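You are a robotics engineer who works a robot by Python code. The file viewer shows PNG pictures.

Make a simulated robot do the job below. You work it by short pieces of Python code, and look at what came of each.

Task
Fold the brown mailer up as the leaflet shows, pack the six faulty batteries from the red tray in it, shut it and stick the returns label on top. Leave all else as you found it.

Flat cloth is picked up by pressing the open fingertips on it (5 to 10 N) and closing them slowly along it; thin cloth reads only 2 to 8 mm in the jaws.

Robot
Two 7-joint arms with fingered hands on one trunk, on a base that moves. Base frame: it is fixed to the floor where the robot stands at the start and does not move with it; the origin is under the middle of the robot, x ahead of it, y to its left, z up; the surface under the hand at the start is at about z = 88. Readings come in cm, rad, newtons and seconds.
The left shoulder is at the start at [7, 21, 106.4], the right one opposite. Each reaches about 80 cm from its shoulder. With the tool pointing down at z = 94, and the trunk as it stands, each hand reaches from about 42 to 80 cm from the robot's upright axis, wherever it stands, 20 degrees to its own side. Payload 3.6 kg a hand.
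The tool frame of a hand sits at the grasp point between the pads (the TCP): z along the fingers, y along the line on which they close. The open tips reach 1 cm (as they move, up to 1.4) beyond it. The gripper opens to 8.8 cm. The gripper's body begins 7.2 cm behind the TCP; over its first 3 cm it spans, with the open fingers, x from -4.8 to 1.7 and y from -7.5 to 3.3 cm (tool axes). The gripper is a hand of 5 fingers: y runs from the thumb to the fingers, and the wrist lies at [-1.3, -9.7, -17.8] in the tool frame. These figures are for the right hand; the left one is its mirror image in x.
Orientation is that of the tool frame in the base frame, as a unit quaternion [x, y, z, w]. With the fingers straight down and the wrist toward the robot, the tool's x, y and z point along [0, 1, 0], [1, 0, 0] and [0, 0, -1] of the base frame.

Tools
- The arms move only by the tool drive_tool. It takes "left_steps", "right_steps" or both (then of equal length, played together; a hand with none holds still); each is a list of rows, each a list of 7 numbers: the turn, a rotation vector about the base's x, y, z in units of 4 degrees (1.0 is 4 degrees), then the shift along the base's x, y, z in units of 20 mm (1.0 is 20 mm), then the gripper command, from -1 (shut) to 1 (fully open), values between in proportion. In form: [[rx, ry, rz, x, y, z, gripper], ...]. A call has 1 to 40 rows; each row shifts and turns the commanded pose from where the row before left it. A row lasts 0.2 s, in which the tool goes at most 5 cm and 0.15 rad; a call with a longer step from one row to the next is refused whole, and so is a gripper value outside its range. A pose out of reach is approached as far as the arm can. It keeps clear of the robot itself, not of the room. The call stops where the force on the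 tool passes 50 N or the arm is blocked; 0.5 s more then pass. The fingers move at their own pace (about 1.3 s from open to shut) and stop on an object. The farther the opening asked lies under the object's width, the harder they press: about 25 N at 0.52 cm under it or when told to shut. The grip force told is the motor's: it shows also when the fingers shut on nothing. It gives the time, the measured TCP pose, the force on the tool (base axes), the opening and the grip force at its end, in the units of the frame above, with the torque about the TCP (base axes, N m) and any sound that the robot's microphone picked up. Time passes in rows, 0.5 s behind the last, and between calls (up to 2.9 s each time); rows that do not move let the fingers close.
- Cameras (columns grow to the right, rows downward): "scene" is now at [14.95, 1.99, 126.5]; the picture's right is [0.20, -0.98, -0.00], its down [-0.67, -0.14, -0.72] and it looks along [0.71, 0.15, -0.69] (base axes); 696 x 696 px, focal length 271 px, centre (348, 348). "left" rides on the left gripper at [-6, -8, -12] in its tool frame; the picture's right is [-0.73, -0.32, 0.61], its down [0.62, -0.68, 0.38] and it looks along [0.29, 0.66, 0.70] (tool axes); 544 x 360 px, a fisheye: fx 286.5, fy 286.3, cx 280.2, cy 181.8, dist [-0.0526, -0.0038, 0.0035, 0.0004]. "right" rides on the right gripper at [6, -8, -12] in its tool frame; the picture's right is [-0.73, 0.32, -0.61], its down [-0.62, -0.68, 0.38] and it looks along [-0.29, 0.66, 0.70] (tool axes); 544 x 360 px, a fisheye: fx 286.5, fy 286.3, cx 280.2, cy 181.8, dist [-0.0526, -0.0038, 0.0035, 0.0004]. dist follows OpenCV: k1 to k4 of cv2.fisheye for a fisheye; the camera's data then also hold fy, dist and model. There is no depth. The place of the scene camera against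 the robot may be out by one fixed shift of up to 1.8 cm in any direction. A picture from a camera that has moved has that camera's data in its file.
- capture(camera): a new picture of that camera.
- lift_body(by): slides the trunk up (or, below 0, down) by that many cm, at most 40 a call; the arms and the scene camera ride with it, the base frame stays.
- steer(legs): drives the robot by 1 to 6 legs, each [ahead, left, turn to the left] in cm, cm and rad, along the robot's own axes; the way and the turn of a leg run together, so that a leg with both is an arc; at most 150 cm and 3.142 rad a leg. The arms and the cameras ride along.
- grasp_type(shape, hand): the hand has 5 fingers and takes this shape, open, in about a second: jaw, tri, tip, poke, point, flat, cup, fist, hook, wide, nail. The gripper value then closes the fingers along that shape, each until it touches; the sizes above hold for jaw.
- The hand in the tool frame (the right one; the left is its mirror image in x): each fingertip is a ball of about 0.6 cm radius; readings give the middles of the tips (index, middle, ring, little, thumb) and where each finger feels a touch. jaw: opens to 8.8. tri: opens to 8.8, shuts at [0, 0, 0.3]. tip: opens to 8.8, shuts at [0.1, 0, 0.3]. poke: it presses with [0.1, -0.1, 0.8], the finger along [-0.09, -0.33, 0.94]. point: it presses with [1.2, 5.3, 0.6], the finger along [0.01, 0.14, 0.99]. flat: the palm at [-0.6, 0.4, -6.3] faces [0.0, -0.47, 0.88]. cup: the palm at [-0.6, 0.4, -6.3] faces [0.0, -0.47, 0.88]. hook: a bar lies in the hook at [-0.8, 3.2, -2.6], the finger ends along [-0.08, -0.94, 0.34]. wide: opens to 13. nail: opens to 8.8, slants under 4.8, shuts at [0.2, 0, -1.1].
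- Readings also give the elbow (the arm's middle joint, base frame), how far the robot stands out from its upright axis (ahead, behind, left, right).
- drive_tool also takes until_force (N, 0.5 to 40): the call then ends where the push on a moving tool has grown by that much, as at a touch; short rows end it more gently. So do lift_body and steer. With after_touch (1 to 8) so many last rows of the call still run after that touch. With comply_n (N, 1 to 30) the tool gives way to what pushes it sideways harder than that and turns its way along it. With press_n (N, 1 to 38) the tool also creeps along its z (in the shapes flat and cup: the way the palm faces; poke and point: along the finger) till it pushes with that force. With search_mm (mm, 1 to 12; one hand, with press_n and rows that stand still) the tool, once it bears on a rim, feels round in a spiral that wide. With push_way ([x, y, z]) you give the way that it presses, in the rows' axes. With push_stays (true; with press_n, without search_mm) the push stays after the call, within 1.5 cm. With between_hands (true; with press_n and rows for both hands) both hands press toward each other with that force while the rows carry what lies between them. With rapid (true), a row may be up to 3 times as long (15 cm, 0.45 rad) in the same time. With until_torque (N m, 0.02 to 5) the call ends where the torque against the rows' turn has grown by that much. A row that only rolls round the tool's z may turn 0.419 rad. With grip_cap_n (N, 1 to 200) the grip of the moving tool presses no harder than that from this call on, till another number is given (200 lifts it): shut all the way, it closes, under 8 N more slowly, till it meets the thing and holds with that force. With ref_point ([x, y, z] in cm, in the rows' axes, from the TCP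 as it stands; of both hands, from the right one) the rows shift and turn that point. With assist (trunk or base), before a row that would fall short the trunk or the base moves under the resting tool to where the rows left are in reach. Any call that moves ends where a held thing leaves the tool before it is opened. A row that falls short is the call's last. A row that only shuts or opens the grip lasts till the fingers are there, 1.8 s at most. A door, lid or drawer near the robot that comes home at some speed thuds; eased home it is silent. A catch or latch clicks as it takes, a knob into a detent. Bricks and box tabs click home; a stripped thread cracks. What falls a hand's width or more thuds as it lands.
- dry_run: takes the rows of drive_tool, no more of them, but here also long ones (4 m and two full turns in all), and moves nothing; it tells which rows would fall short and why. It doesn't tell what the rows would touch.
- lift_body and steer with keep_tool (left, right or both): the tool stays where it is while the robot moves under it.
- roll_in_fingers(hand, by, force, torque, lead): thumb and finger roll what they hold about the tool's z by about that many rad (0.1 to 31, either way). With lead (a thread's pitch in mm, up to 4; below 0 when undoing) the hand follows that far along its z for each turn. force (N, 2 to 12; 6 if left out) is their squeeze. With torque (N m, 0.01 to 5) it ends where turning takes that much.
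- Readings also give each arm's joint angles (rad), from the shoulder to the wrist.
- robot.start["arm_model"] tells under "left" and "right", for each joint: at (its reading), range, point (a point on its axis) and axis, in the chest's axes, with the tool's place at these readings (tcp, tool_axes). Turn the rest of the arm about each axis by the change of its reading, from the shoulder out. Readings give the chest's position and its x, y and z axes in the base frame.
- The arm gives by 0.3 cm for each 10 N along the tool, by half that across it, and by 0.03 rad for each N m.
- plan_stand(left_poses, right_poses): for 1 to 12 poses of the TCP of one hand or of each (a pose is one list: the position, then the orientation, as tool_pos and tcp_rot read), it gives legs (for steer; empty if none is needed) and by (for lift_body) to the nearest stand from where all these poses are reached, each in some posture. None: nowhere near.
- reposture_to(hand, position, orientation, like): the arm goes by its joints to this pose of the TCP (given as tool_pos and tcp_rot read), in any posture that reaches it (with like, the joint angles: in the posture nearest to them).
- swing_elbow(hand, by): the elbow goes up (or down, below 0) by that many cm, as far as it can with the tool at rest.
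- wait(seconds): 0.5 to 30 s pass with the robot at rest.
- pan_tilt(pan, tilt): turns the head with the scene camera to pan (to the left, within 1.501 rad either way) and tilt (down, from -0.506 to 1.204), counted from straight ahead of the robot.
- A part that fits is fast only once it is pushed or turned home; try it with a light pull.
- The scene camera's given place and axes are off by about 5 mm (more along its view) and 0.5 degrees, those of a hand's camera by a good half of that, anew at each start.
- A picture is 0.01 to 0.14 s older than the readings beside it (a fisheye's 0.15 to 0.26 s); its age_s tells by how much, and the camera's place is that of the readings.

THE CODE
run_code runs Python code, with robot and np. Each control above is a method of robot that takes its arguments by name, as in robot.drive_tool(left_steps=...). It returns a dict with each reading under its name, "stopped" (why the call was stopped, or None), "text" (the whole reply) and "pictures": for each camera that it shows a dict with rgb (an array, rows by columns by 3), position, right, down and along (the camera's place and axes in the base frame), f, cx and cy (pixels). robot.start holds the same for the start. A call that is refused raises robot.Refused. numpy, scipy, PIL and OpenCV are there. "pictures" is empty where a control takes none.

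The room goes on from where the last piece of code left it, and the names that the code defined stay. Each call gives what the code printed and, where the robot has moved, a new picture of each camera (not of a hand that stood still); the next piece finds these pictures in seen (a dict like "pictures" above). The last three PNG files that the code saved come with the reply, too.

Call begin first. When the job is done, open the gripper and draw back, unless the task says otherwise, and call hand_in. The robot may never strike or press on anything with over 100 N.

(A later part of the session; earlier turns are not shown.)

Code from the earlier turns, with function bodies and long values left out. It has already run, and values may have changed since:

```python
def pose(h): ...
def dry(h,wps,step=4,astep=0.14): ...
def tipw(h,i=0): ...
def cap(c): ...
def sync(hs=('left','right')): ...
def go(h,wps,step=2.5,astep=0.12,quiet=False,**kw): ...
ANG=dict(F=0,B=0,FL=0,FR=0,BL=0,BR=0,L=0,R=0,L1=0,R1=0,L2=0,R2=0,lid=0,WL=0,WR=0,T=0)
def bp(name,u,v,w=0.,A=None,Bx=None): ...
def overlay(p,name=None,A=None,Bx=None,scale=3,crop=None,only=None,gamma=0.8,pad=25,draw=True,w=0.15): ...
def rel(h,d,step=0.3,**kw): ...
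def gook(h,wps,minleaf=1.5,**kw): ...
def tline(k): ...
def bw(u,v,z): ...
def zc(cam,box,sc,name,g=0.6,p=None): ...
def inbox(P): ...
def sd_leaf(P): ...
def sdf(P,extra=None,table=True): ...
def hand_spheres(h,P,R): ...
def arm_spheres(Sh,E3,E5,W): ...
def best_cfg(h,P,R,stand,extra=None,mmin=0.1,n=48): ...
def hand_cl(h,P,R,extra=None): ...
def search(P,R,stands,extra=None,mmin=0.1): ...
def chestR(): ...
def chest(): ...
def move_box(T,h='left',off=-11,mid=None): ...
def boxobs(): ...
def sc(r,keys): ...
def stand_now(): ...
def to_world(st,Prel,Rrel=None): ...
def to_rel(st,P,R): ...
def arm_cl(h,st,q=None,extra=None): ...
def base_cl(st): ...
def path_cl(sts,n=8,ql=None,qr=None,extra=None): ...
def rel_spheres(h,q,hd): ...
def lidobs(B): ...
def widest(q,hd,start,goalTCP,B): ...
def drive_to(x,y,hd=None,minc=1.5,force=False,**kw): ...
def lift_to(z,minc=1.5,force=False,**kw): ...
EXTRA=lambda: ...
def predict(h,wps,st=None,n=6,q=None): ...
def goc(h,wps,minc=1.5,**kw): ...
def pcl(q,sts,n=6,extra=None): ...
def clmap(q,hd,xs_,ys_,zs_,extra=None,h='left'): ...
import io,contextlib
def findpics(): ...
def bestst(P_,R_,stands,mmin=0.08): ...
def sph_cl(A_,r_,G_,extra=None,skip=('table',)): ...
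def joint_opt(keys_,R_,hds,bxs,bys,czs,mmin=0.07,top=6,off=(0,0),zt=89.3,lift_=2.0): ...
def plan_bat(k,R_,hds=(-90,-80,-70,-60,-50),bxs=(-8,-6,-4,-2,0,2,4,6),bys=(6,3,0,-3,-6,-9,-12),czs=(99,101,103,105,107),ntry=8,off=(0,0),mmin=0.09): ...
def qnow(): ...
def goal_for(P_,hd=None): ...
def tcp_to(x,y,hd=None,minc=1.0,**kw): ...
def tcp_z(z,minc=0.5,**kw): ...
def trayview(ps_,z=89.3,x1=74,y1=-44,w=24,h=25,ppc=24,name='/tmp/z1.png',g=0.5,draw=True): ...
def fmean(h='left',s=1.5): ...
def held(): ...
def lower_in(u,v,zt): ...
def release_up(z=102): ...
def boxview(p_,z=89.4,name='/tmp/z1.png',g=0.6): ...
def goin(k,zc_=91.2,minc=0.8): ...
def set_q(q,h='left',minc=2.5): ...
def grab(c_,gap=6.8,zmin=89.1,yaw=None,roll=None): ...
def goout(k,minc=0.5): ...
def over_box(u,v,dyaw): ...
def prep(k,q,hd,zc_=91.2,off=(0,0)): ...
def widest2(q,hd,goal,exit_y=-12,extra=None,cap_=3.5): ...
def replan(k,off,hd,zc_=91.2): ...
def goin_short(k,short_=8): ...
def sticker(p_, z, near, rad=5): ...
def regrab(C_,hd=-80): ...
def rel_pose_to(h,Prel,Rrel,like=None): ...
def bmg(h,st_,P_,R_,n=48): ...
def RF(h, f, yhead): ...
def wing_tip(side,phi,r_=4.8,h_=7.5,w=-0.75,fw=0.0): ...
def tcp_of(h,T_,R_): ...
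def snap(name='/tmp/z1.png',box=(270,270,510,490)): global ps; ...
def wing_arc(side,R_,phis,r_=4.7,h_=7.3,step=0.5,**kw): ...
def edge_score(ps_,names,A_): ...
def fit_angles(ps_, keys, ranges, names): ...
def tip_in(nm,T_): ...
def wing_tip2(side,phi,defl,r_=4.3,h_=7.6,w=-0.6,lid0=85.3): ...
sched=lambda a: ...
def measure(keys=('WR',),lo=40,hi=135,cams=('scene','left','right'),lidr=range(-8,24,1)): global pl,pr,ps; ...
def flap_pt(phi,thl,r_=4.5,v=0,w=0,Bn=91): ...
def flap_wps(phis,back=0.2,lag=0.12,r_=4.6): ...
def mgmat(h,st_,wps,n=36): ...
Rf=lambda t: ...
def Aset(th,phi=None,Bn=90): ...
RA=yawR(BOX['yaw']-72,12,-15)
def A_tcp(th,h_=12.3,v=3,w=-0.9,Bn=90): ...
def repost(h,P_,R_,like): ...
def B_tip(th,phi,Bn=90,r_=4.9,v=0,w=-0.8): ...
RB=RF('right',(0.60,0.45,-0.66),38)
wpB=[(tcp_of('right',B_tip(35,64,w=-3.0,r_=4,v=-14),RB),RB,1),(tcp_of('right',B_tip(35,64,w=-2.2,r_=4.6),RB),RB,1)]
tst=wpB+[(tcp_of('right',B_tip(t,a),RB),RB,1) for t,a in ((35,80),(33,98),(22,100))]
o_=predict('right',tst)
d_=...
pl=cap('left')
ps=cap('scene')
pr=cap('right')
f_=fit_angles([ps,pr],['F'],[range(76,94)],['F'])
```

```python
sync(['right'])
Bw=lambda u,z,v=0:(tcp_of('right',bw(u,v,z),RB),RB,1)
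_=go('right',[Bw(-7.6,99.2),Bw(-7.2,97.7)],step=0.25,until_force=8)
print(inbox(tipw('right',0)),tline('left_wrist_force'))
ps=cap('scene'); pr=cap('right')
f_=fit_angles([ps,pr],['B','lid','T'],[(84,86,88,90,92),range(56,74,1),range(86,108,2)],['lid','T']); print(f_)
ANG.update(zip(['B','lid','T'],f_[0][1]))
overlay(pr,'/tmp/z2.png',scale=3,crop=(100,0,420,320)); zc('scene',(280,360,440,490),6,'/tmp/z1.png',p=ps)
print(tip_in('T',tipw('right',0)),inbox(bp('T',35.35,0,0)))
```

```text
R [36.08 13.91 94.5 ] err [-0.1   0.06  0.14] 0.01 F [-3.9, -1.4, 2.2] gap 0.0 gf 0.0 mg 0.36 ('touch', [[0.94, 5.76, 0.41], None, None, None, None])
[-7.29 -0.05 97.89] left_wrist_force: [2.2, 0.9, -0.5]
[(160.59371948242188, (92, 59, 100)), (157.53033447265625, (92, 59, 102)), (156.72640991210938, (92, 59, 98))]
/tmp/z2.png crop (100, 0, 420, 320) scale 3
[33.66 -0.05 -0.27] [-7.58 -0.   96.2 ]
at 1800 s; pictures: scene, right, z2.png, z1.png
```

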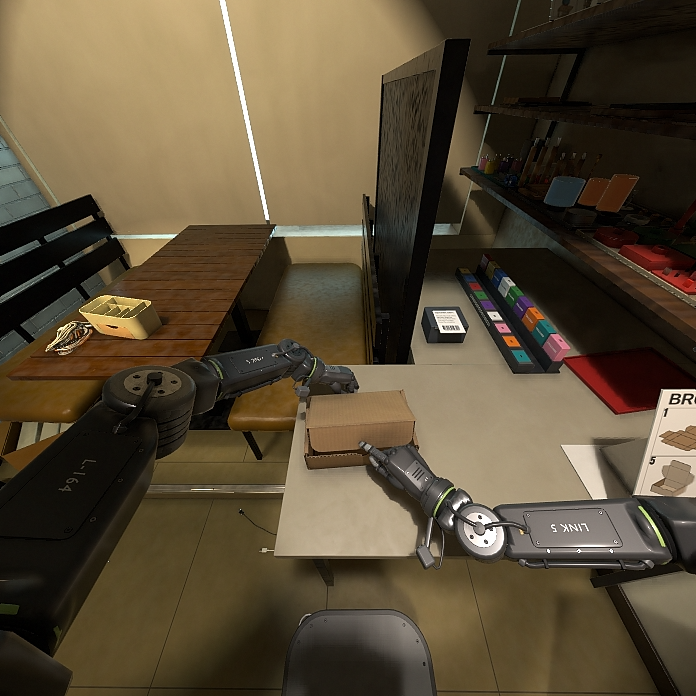

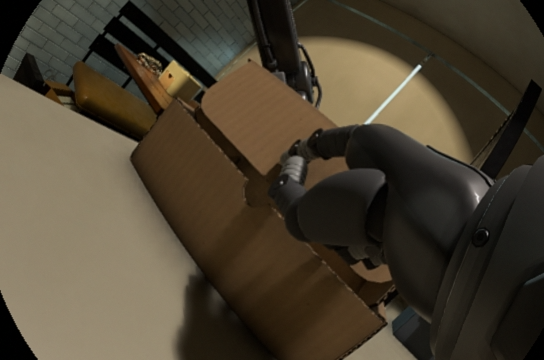

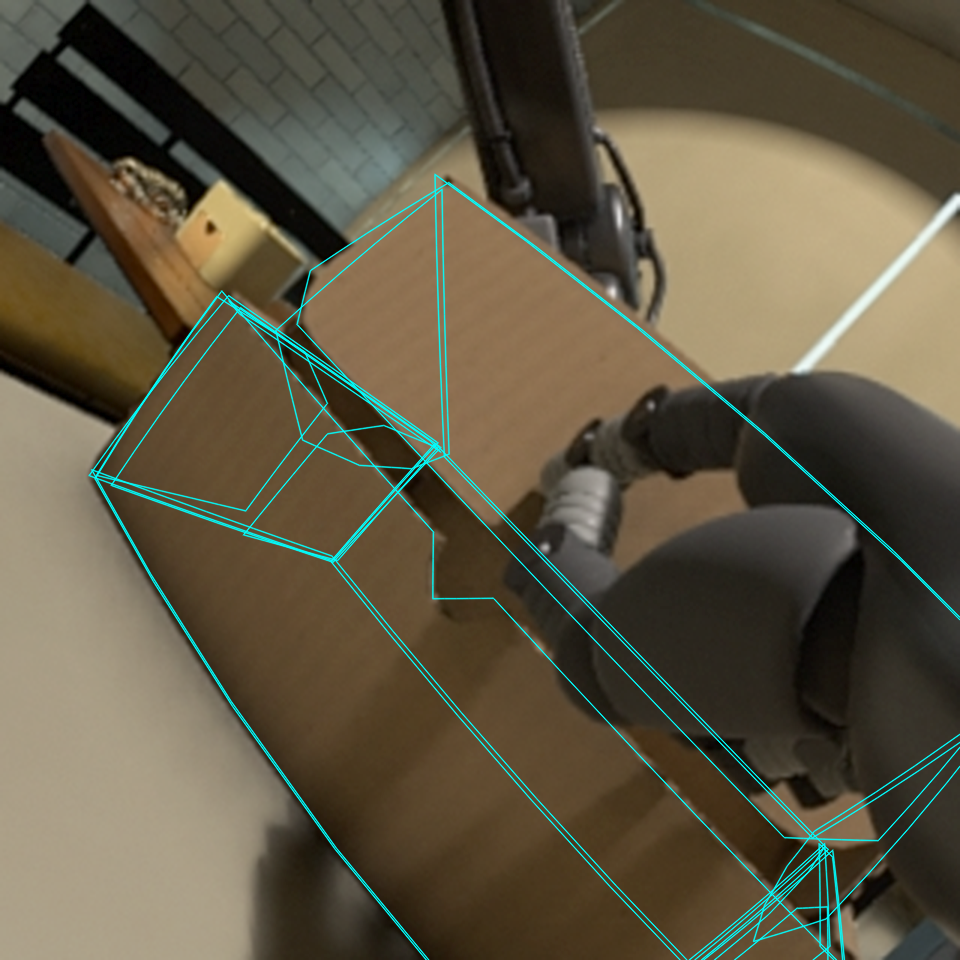

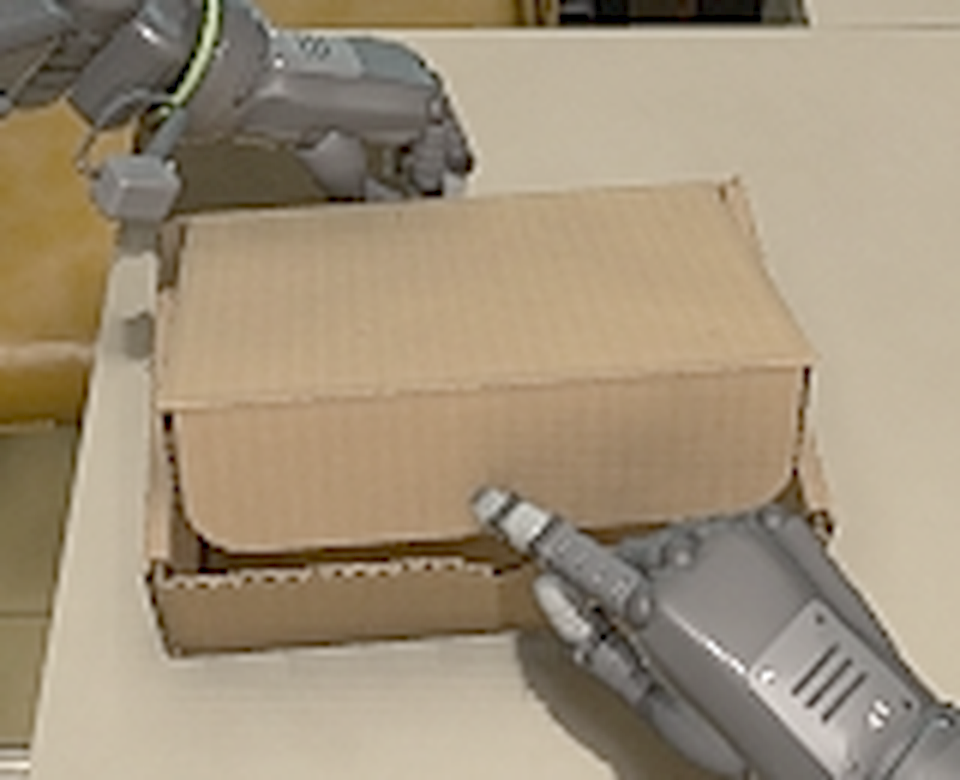

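```python
_=go('right',[Bw(-7.1,97.2),Bw(-7.2,95.9)],step=0.2,until_force=4)
print(inbox(tipw('right',0)),tline('left_wrist_force'))
ps=cap('scene'); pr=cap('right')
zc('right',(100,0,420,320),3,'/tmp/z2.png',p=pr); zc('scene',(280,360,440,490),6,'/tmp/z1.png',p=ps)
```

```text
R [36.15 13.9  92.75] err [-0.03  0.05  0.19] 0.01 F [-3.4, -0.6, 0.9] gap 0.0 gf 0.0 mg 0.42 ('touch', [[0.92, 5.92, 0.33], None, None, None, None])
[-7.07 -0.01 96.08] left_wrist_force: [1.4, 0.6, -1.0]
at 1802 s; pictures: scene, right, z2.png, z1.png
```

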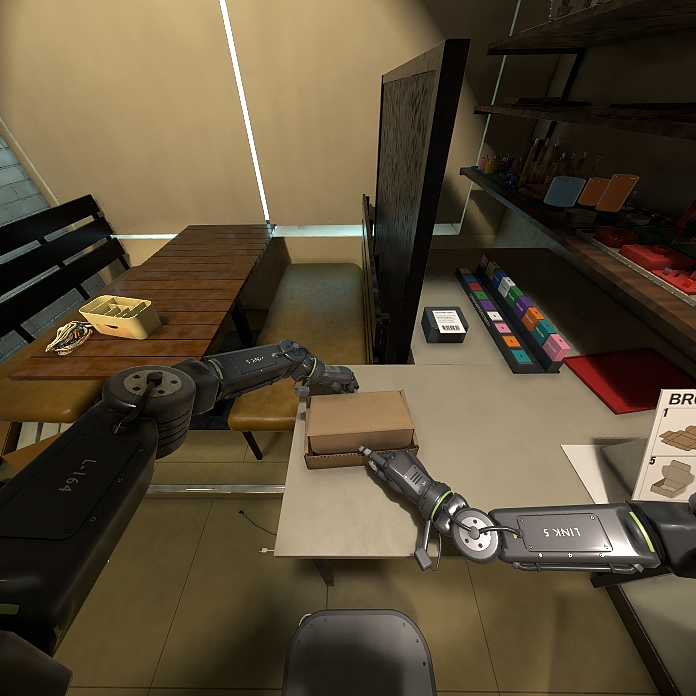

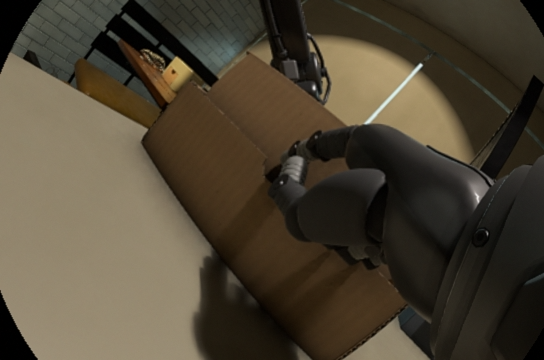

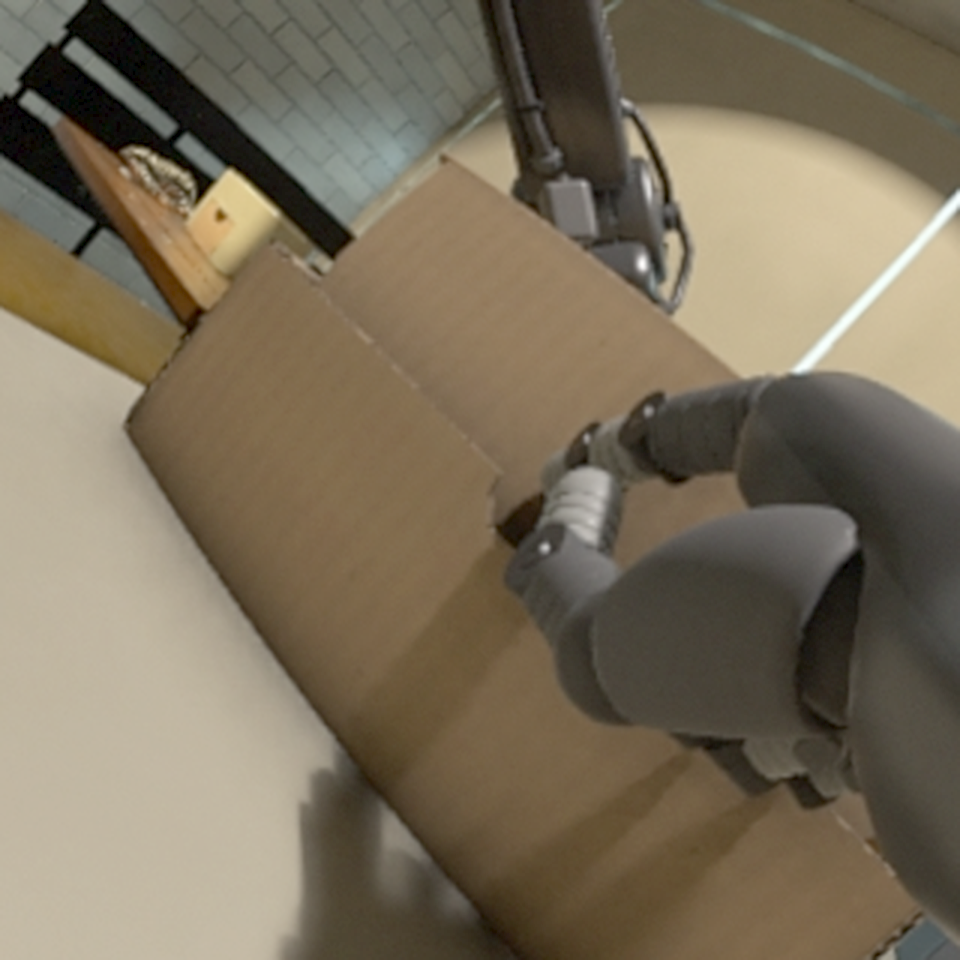

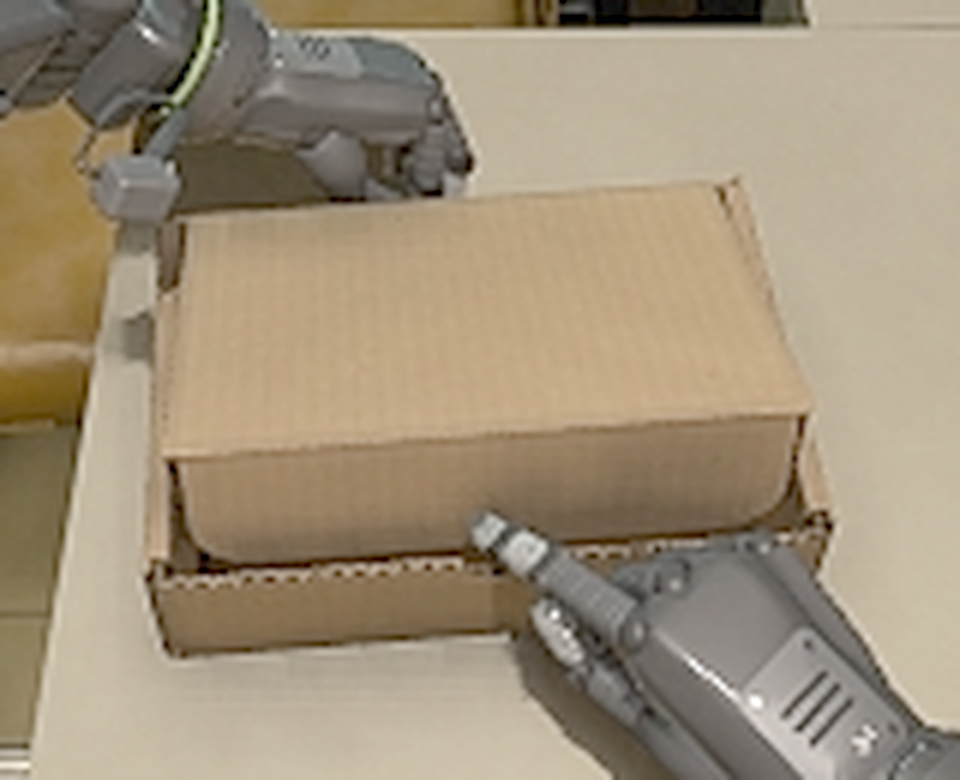

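```python
_=go('right',[Bw(-7.65,95.85)],step=0.2)
sync(['left'])
_=go('left',[(bw(11.5,1.5,92),RA,-1),(bw(11,1.5,101),RA,-1),(A_tcp(23,h_=11.5,v=2,w=-3.2,Bn=91),RA,-1)],step=2)
_=go('left',[(A_tcp(19.5,h_=11.5,v=2,Bn=91),RA,-1)],step=0.25,until_force=2)
print(inbox(tipw('left',0)),tip_in('lid',tipw('left',0)),tline('right_wrist_force'))
_=go('right',[Bw(-10.5,97.2,-2)],step=0.4)
ps=cap('scene'); pr=cap('right')
zc('right',(100,0,420,320),3,'/tmp/z2.png',p=pr); zc('scene',(280,360,440,490),6,'/tmp/z1.png',p=ps)
```

```text
R [35.61 13.89 92.44] err [-0.12  0.07 -0.07] 0.00 F [-1.7, -0.4, 0.9] gap 0.0 gf 0.0 mg 0.42 ('touch', [[0.88, 5.9, 0.38], None, None, None, None])
  L [ 44.03  19.66 102.59] err [ 0.03 -0.04 -0.17] 0.01 F [0.8, 0.7, 0.4] gap 0.02 gf 24.5 mg 0.40 
  EXTRA {'stopped in row 13 (left hand)': "the force on the tool changed by as much as was asked; the commanded pose now lies on the row's line, as far along as the tool got"}
STOPPED: stopped in row 13 (left hand): the force on the tool changed by as much as was asked; the commanded pose now lies on the row's line, as far along as the tool got
  L [42.85 19.84 99.94] err [0. 0. 0.] 0.00 F [0.7, 0.2, 0.8] gap 0.02 gf 25.2 mg 0.39 
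[-3.08  2.1  99.87] [25.72  2.1   0.89] right_wrist_force: [-2.7, -0.1, 0.1]
  R [32.86 11.77 93.93] err [-0.12  0.09  0.07] 0.00 F [-0.1, 0.3, 1.1] gap 8.07 gf 0.1 mg 0.31
at 1814 s; pictures: scene, right, left, z2.png, z1.png
```

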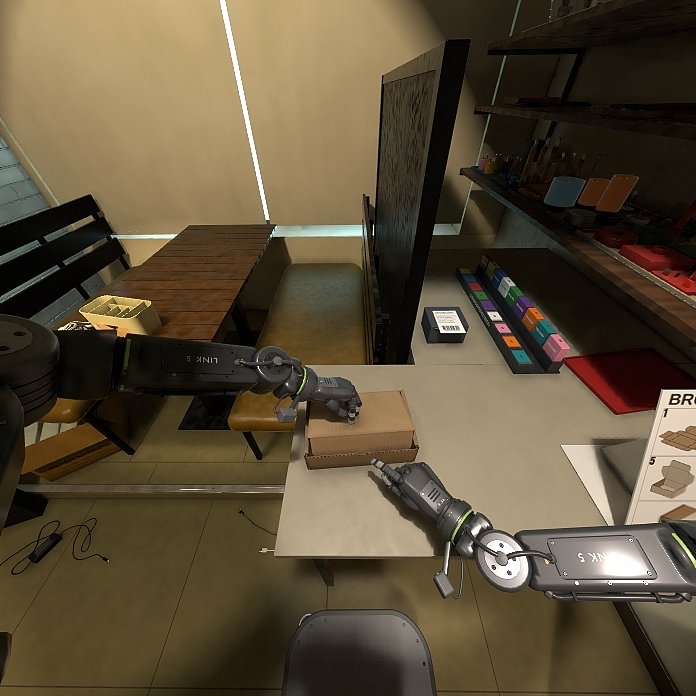

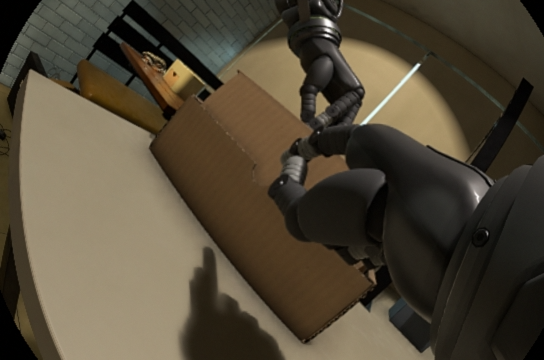

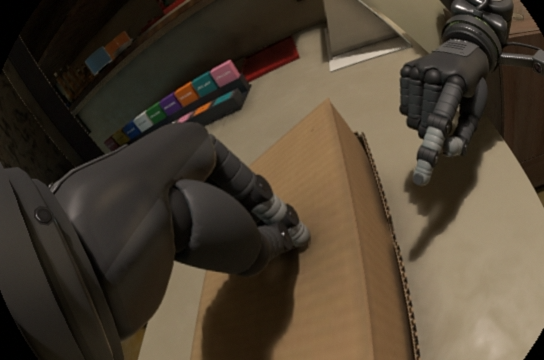

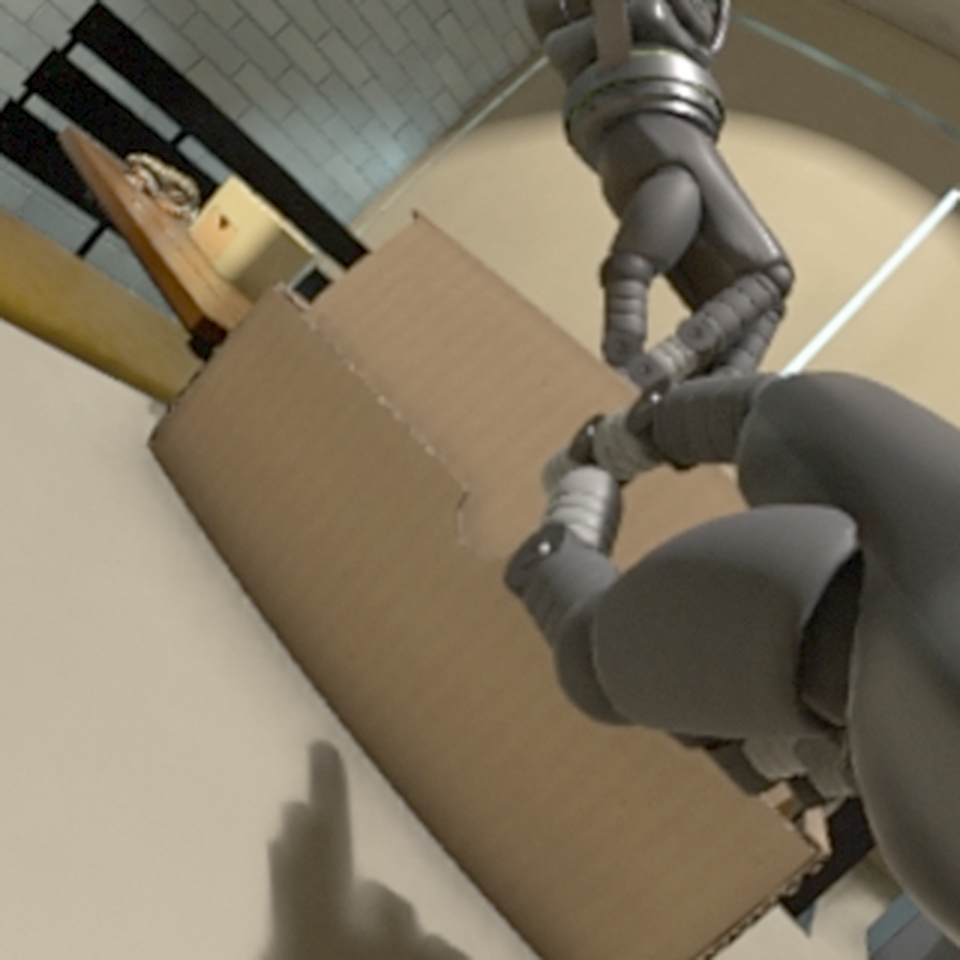

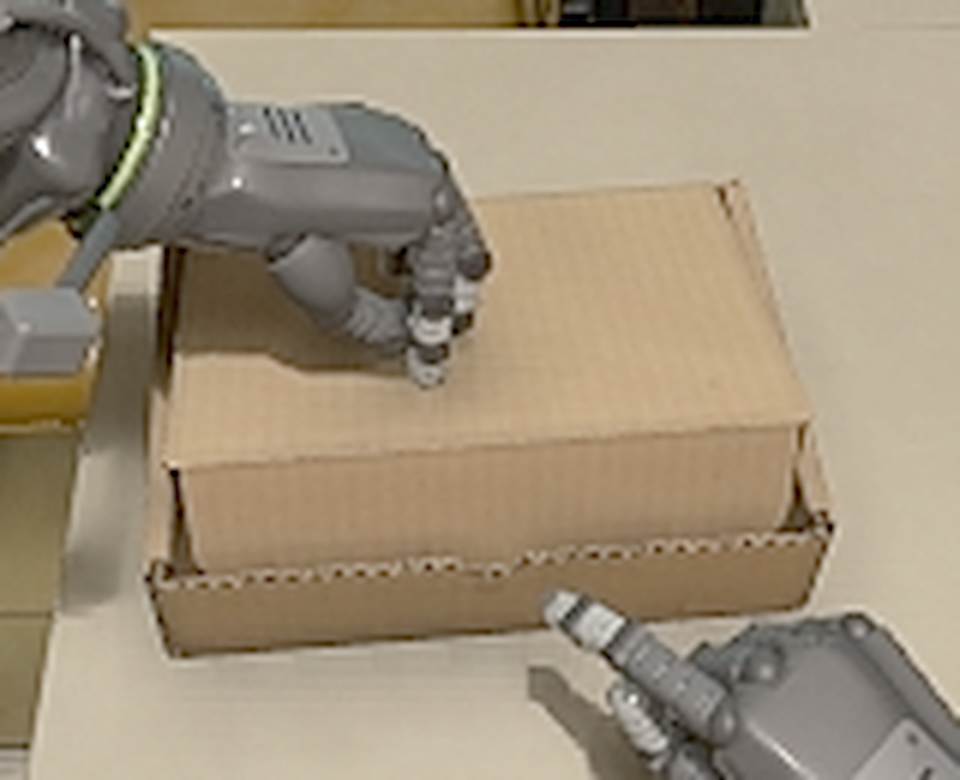

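```python
_=go('left',[(A_tcp(t,h_=11.5,v=2,Bn=90),RA,-1) for t in (16,12,8,5,2.5)],step=0.25,until_force=8)
print([np.round(inbox(tipw('left',i)),2) for i in (0,1,2)],fmean())
_=go('right',[Bw(-13,101,-10)],step=1)
ps=cap('scene'); pr=cap('right')
zc('scene',(280,360,440,490),6,'/tmp/z1.png',p=ps)
```

```text
L [42.08 19.39 96.91] err [ 0.06 -0.21  0.19] 0.01 F [1.2, 0.1, 2.4] gap 0.02 gf 25.0 mg 0.39 ('touch', [None, None, [2.57, 0.04, 0.71], None, None])
[array([-3.92,  1.75, 96.79]), array([-2.54,  1.54, 96.52]), array([-1.25,  2.16, 96.42])] (array([ 0.6, -0.2,  1.8]), array([0., 0., 0.]))
  R [30.78  3.74 97.72] err [-0.12  0.18  0.06] 0.00 F [0.3, 0.1, 0.0] gap 8.07 gf 0.1 mg 0.17
at 1822 s; pictures: scene, right, left, z1.png
```

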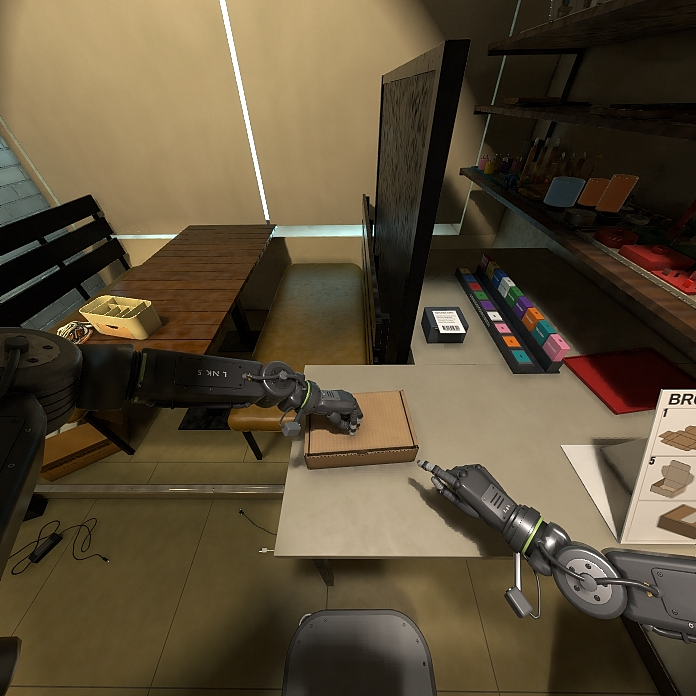

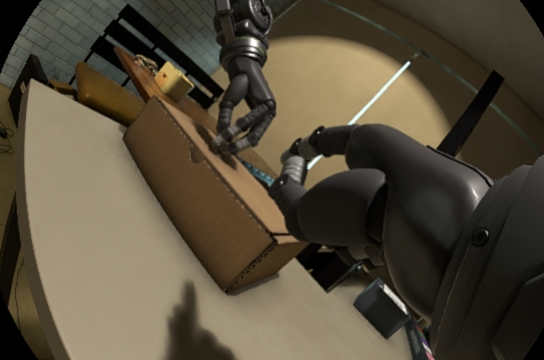

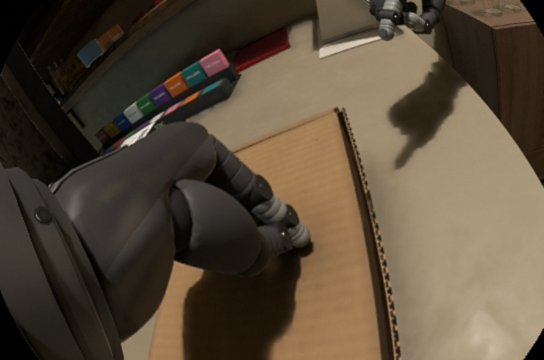

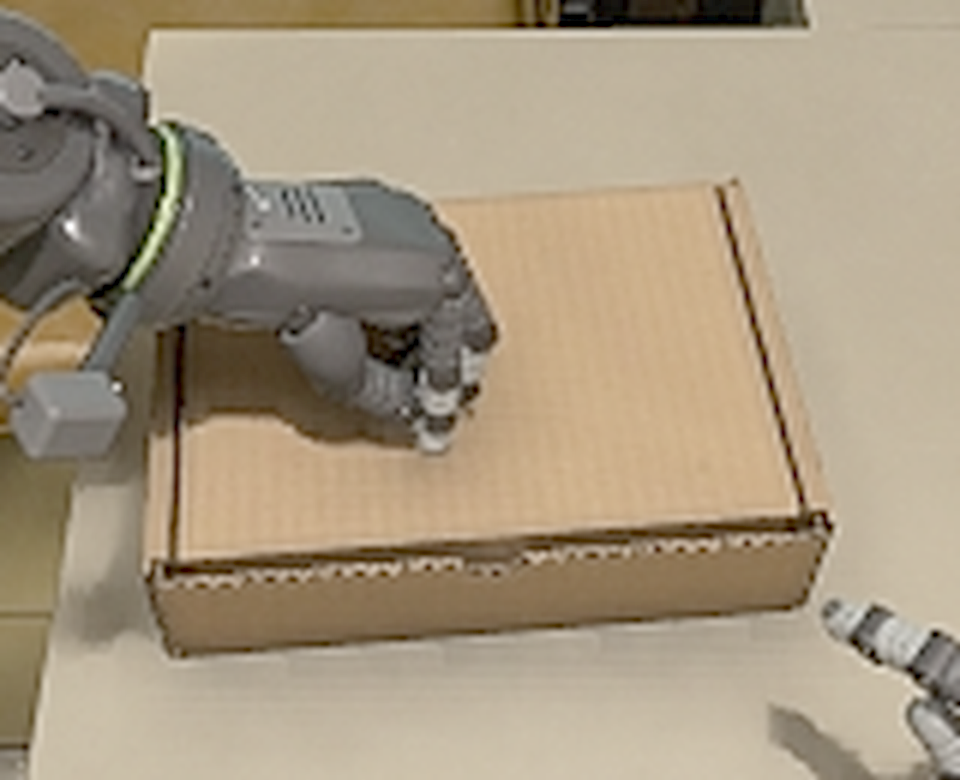

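```python
P_,R_=pose('left'); sync(['left'])
_=go('left',[(P_+[0,0,-1.3],R_,-1)],step=0.12,until_force=6)
print([np.round(inbox(tipw('left',i)),2) for i in (0,1,2)])
ZH=pose('left')[0][2]
pr=cap('right'); zc('right',(100,60,340,300),4,'/tmp/z2.png',p=pr)
print(fmean('left',3)); robot.wait(seconds=25); print(fmean('left',3))
for dz_ in (0.3,0.3,0.3,0.3):
    rel('left',(0,0,dz_),0.15); print(round(pose('left')[0][2]-ZH,2),fmean('left',1.5)[0])
rel('left',(0,0,5),1)
pr=cap('right'); zc('right',(100,60,340,300),4,'/tmp/z3.png',p=pr)
ps=cap('scene'); zc('scene',(280,360,440,490),6,'/tmp/z1.png',p=ps)
```

```text
EXTRA {'stopped in row 7 (left hand)': "the force on the tool changed by as much as was asked; the commanded pose now lies on the row's line, as far along as the tool got"}
STOPPED: stopped in row 7 (left hand): the force on the tool changed by as much as was asked; the commanded pose now lies on the row's line, as far along as the tool got
  L [42.02 19.45 96.41] err [0. 0. 0.] 0.00 F [-0.5, 0.3, 1.5] gap 0.02 gf 24.8 mg 0.39 ('touch', [None, None, [2.55, 0.1, 0.65], None, None])
[array([-3.98,  1.82, 96.29]), array([-2.6 ,  1.61, 96.02]), array([-1.31,  2.22, 95.92])]
(array([0.2, 0.3, 0.5]), array([ 0.01, -0.02,  0.  ]))
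(array([-0.2,  0. ,  1.2]), array([-0.01, -0.05, -0.02]))
  L [41.99 19.61 96.66] err [-0.03  0.16 -0.05] 0.00 F [-0.2, -0.3, 0.5] gap 0.02 gf 25.0 mg 0.39 
0.25 [ 0.9 -1.   0.7]
  L [42.11 19.44 96.85] err [ 0.09 -0.01 -0.16] 0.00 F [0.0, 0.8, 0.6] gap 0.02 gf 25.3 mg 0.39 
0.44 [ 0.  -0.1  0.3]
  L [42.04 19.48 97.2 ] err [ 0.02  0.03 -0.11] 0.00 F [-0.2, 0.3, 1.0] gap 0.02 gf 25.2 mg 0.38 
0.79 [0.5 0.6 0.1]
  L [42.09 19.44 97.6 ] err [ 0.07 -0.01 -0.01] 0.00 F [0.6, 0.6, -0.2] gap 0.02 gf 25.0 mg 0.38 
1.19 [ 0.8 -0.2  0.3]
  L [ 42.15  19.48 102.5 ] err [ 0.13  0.03 -0.11] 0.00 F [-0.3, 0.0, -0.4] gap 0.02 gf 25.6 mg 0.34
at 1866 s; pictures: scene, left, z2.png, z3.png, z1.png
```

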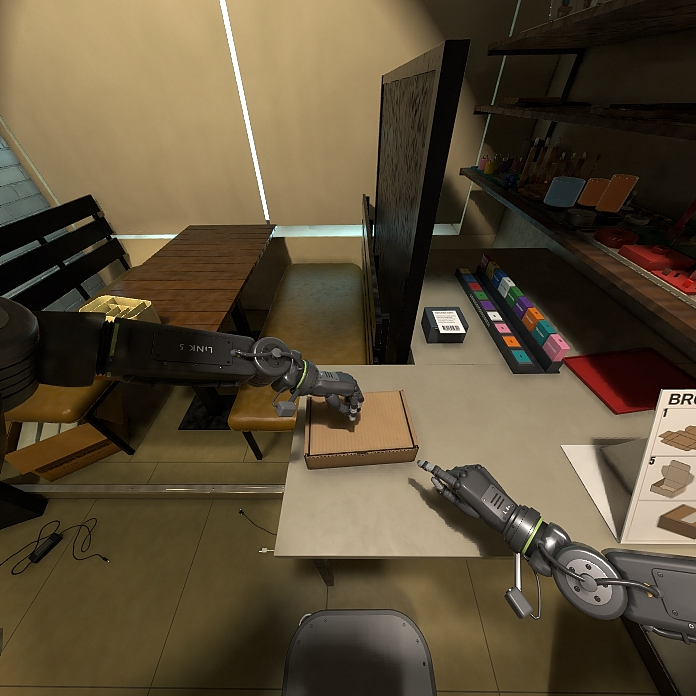

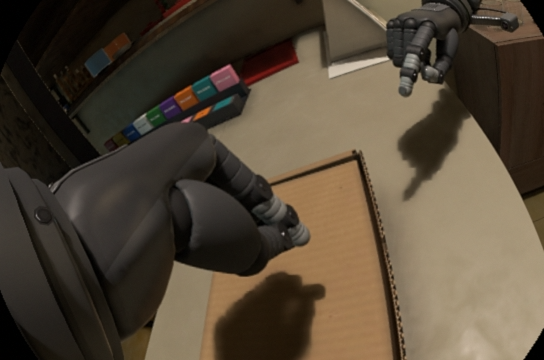

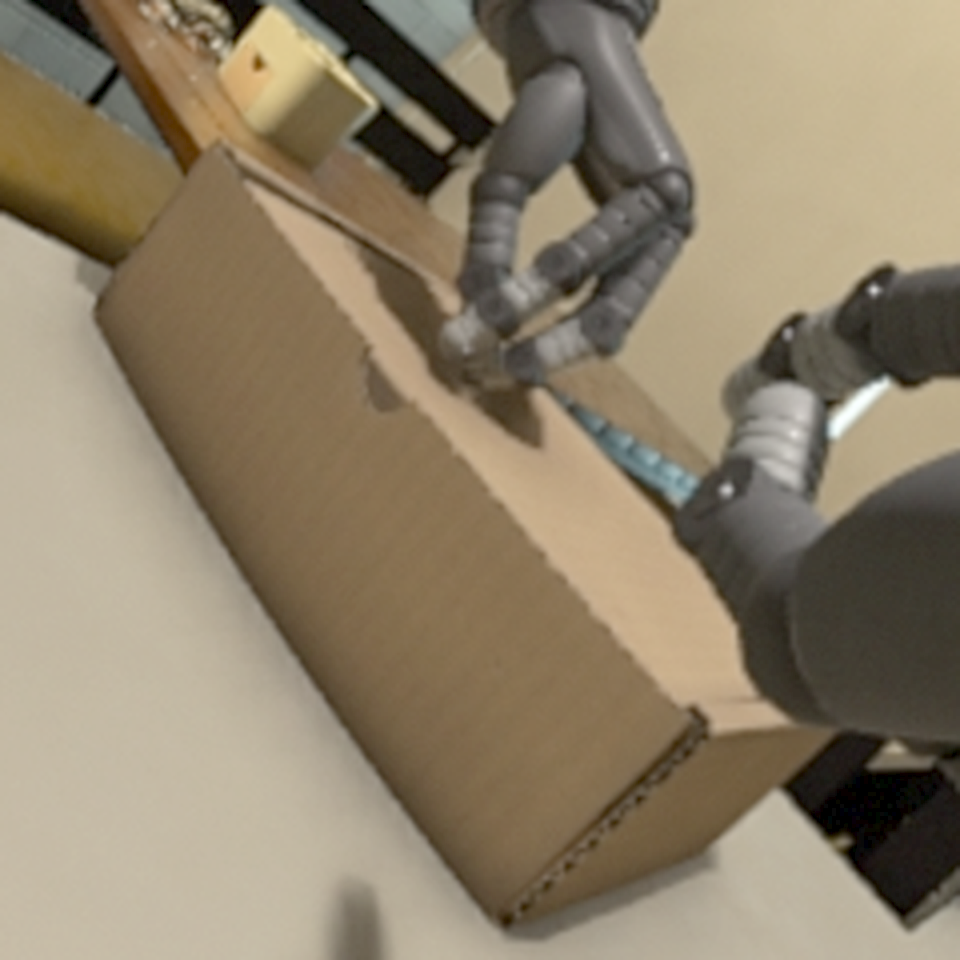

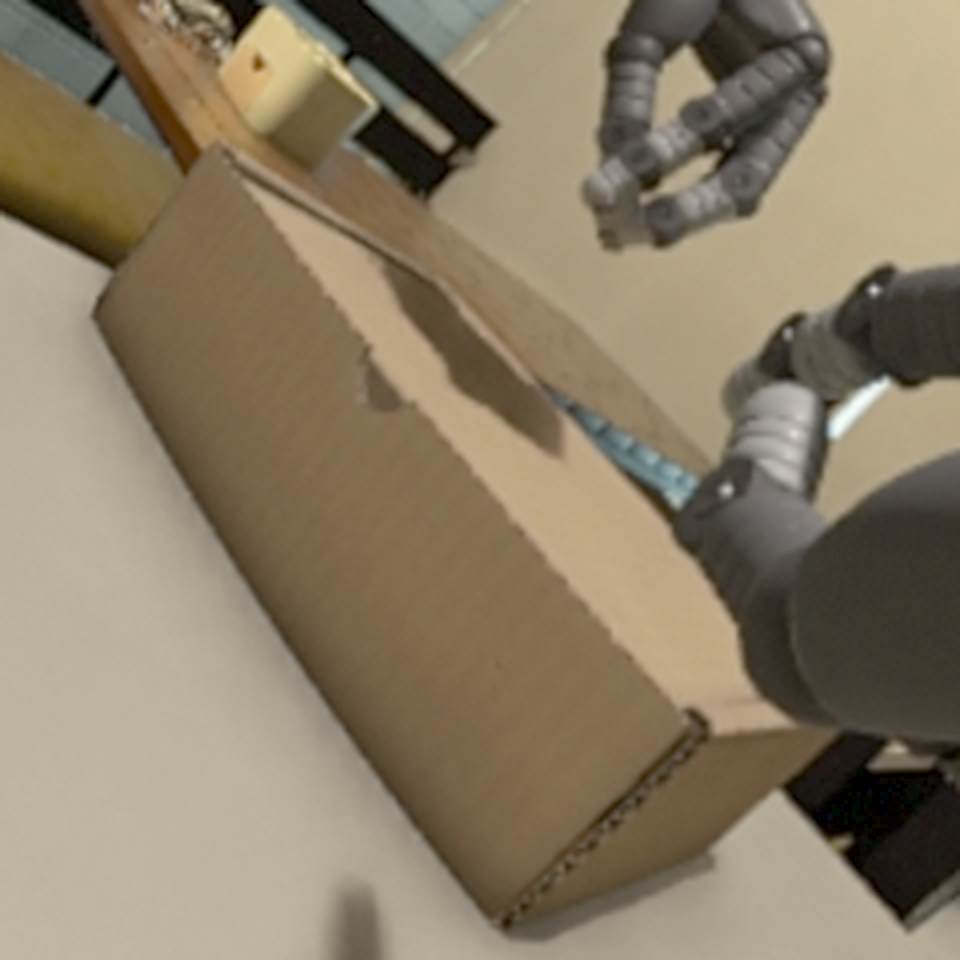

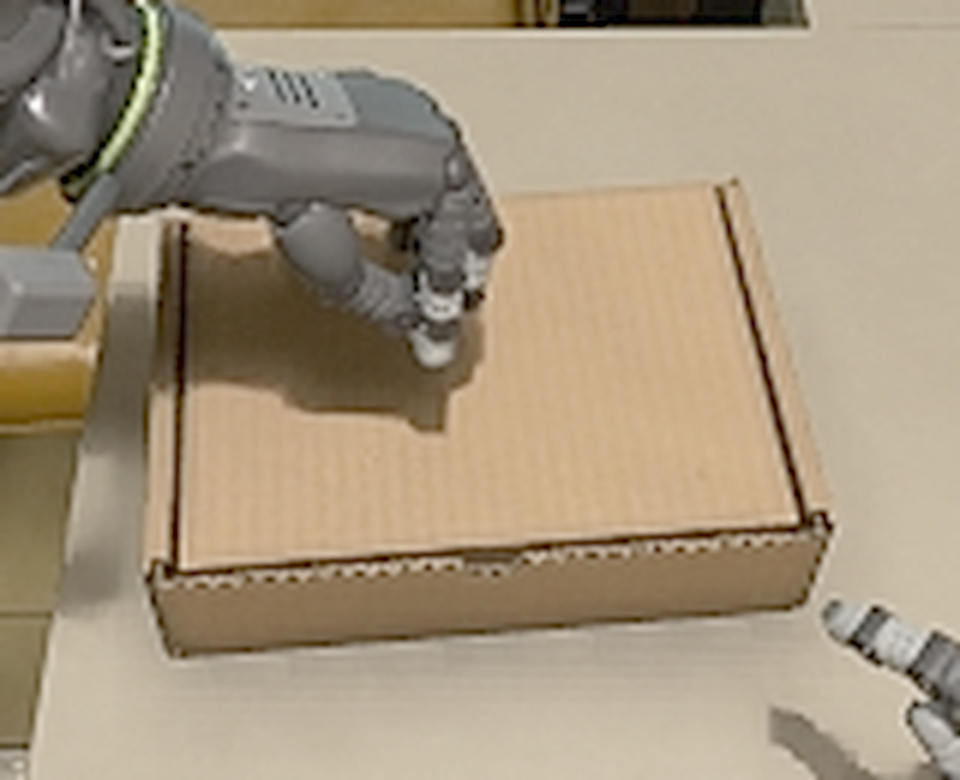

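```python
_=go('left',[(bw(11,-1,102),RA,-1),(bw(11,-1,92),RA,-1)],step=1.5,until_force=5)
_=go('left',[(bw(8.3,-1,92),RA,-1)],step=0.2,until_force=1.5); print(inbox(pose('left')[0]))
_=go('right',[Bw(-11,96,-3),Bw(-9.6,94.0,-2.6)],step=0.8,until_force=3)
_=go('right',[Bw(-7.4,94.0,-2.6)],step=0.12,until_force=7)
print(inbox(tipw('right',0)),fmean('right',1.5),tline('left_wrist_force'))
pl=cap('left'); ps=cap('scene'); zc('scene',(280,360,440,490),6,'/tmp/z1.png',p=ps)
```

```text
L [56.76 17.36 91.89] err [ 0.15  0.01 -0.11] 0.00 F [0.5, -1.0, -0.2] gap 0.02 gf 24.9 mg 0.47 
  EXTRA {'stopped in row 14 (left hand)': "the force on the tool changed by as much as was asked; the commanded pose now lies on the row's line, as far along as the tool got"}
STOPPED: stopped in row 14 (left hand): the force on the tool changed by as much as was asked; the commanded pose now lies on the row's line, as far along as the tool got
  L [54.18 17.18 91.91] err [0. 0. 0.] 0.00 F [-0.2, -0.2, 0.2] gap 0.02 gf 25.1 mg 0.60 
[ 8.57 -1.04 91.91]
  R [33.73 11.34 90.61] err [-0.18  0.21 -0.05] 0.00 F [0.9, -0.1, -0.4] gap 8.07 gf 0.1 mg 0.43 
  EXTRA {'stopped in row 19 (right hand)': "the force on the tool changed by as much as was asked; the commanded pose now lies on the row's line, as far along as the tool got"}
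STOPPED: stopped in row 19 (right hand): the force on the tool changed by as much as was asked; the commanded pose now lies on the row's line, as far along as the tool got
  R [35.49 11.48 90.72] err [0. 0. 0.] 0.00 F [-2.9, -0.5, -0.9] gap 8.07 gf 0.1 mg 0.47 ('touch', [[0.85, 5.78, 0.43], None, None, None, None])
[-8.12 -2.45 94.06] (array([-3.8,  0.7, -0.4]), array([-0.01, -0.16,  0.18])) left_wrist_force: [2.3, 1.0, -0.5]
at 1891 s; pictures: scene, right, left, z1.png
```

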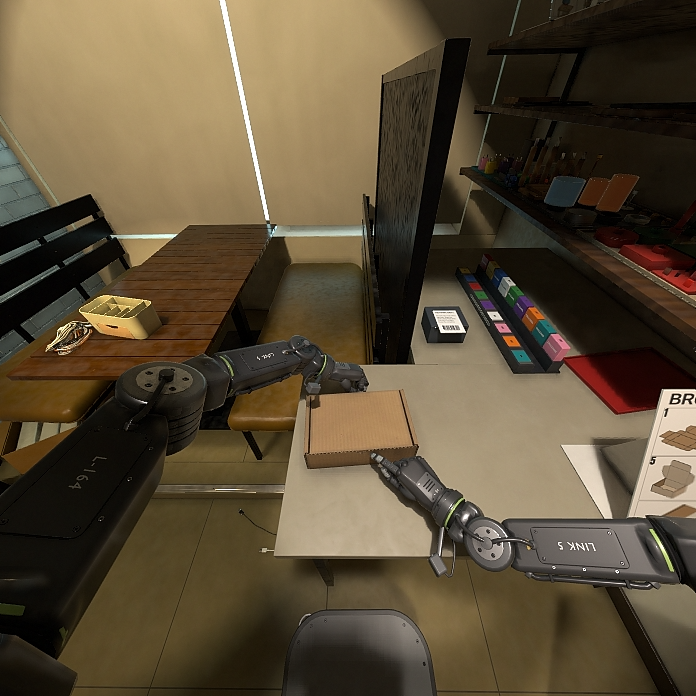

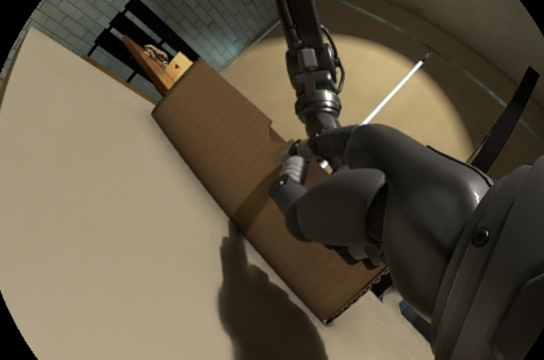

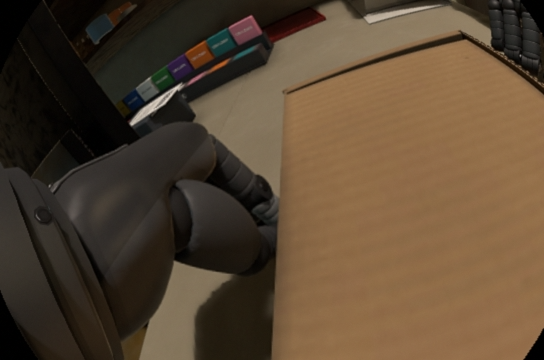

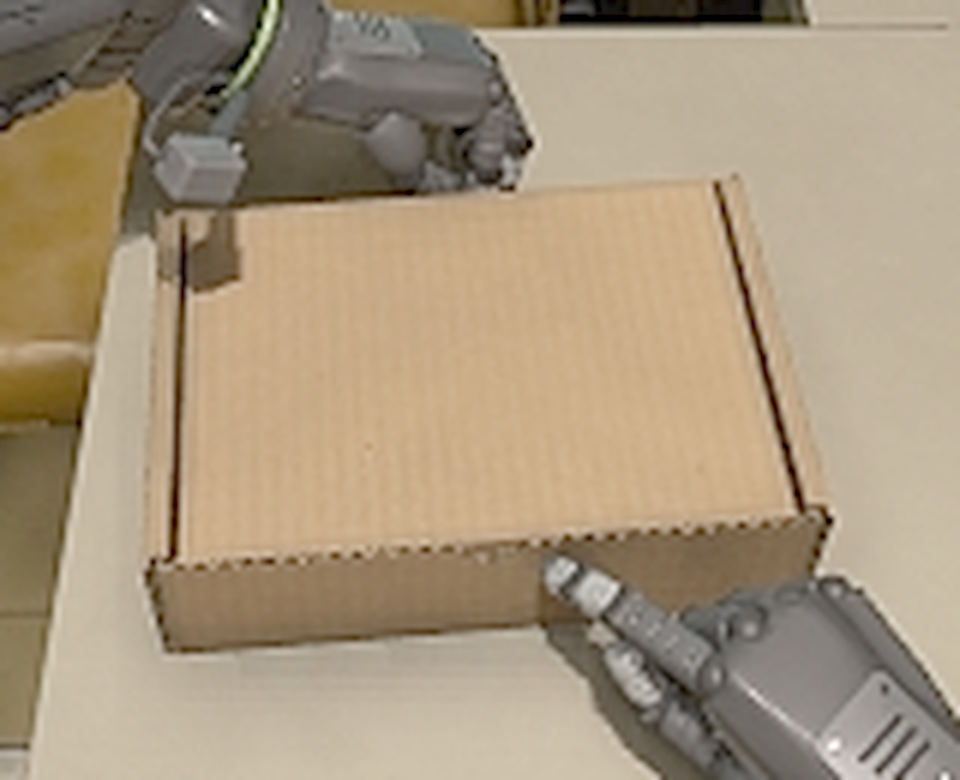

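```python
robot.wait(seconds=25); print(fmean('right',1.5))
_=go('right',[Bw(-9.2,94.0,-2.6)],step=0.15)
_=go('right',[Bw(-12,99,-8),Bw(-8,106,-20)],step=1.5)
_=go('left',[(bw(11,-1,93),RA,-1),(bw(11,2,103),RA,-1),(bw(0,17,108),RA,-1)],step=2)
ps=cap('scene'); zc('scene',(280,360,440,490),6,'/tmp/z1.png',p=ps); pl=cap('left'); zc('left',(272,0,544,360),3,'/tmp/z2.png',p=pl)
```

```text
(array([-2.8, -0.6, -0.7]), array([ 0.05, -0.14,  0.06]))
  R [34.42 11.23 90.56] err [ 0.11  0.08 -0.1 ] 0.01 F [0.2, -0.5, -0.2] gap 8.06 gf 0.0 mg 0.45 
  R [ 36.51  -6.25 102.41] err [ 0.1  -0.08 -0.25] 0.01 F [0.0, 0.6, 0.0] gap 8.06 gf 0.1 mg 0.05 
  L [ 44.78  34.93 108.24] err [0.09 0.17 0.24] 0.00 F [-0.6, 0.4, 1.0] gap 0.02 gf 25.1 mg 0.44
at 1928 s; pictures: scene, right, left, z1.png, z2.png
```

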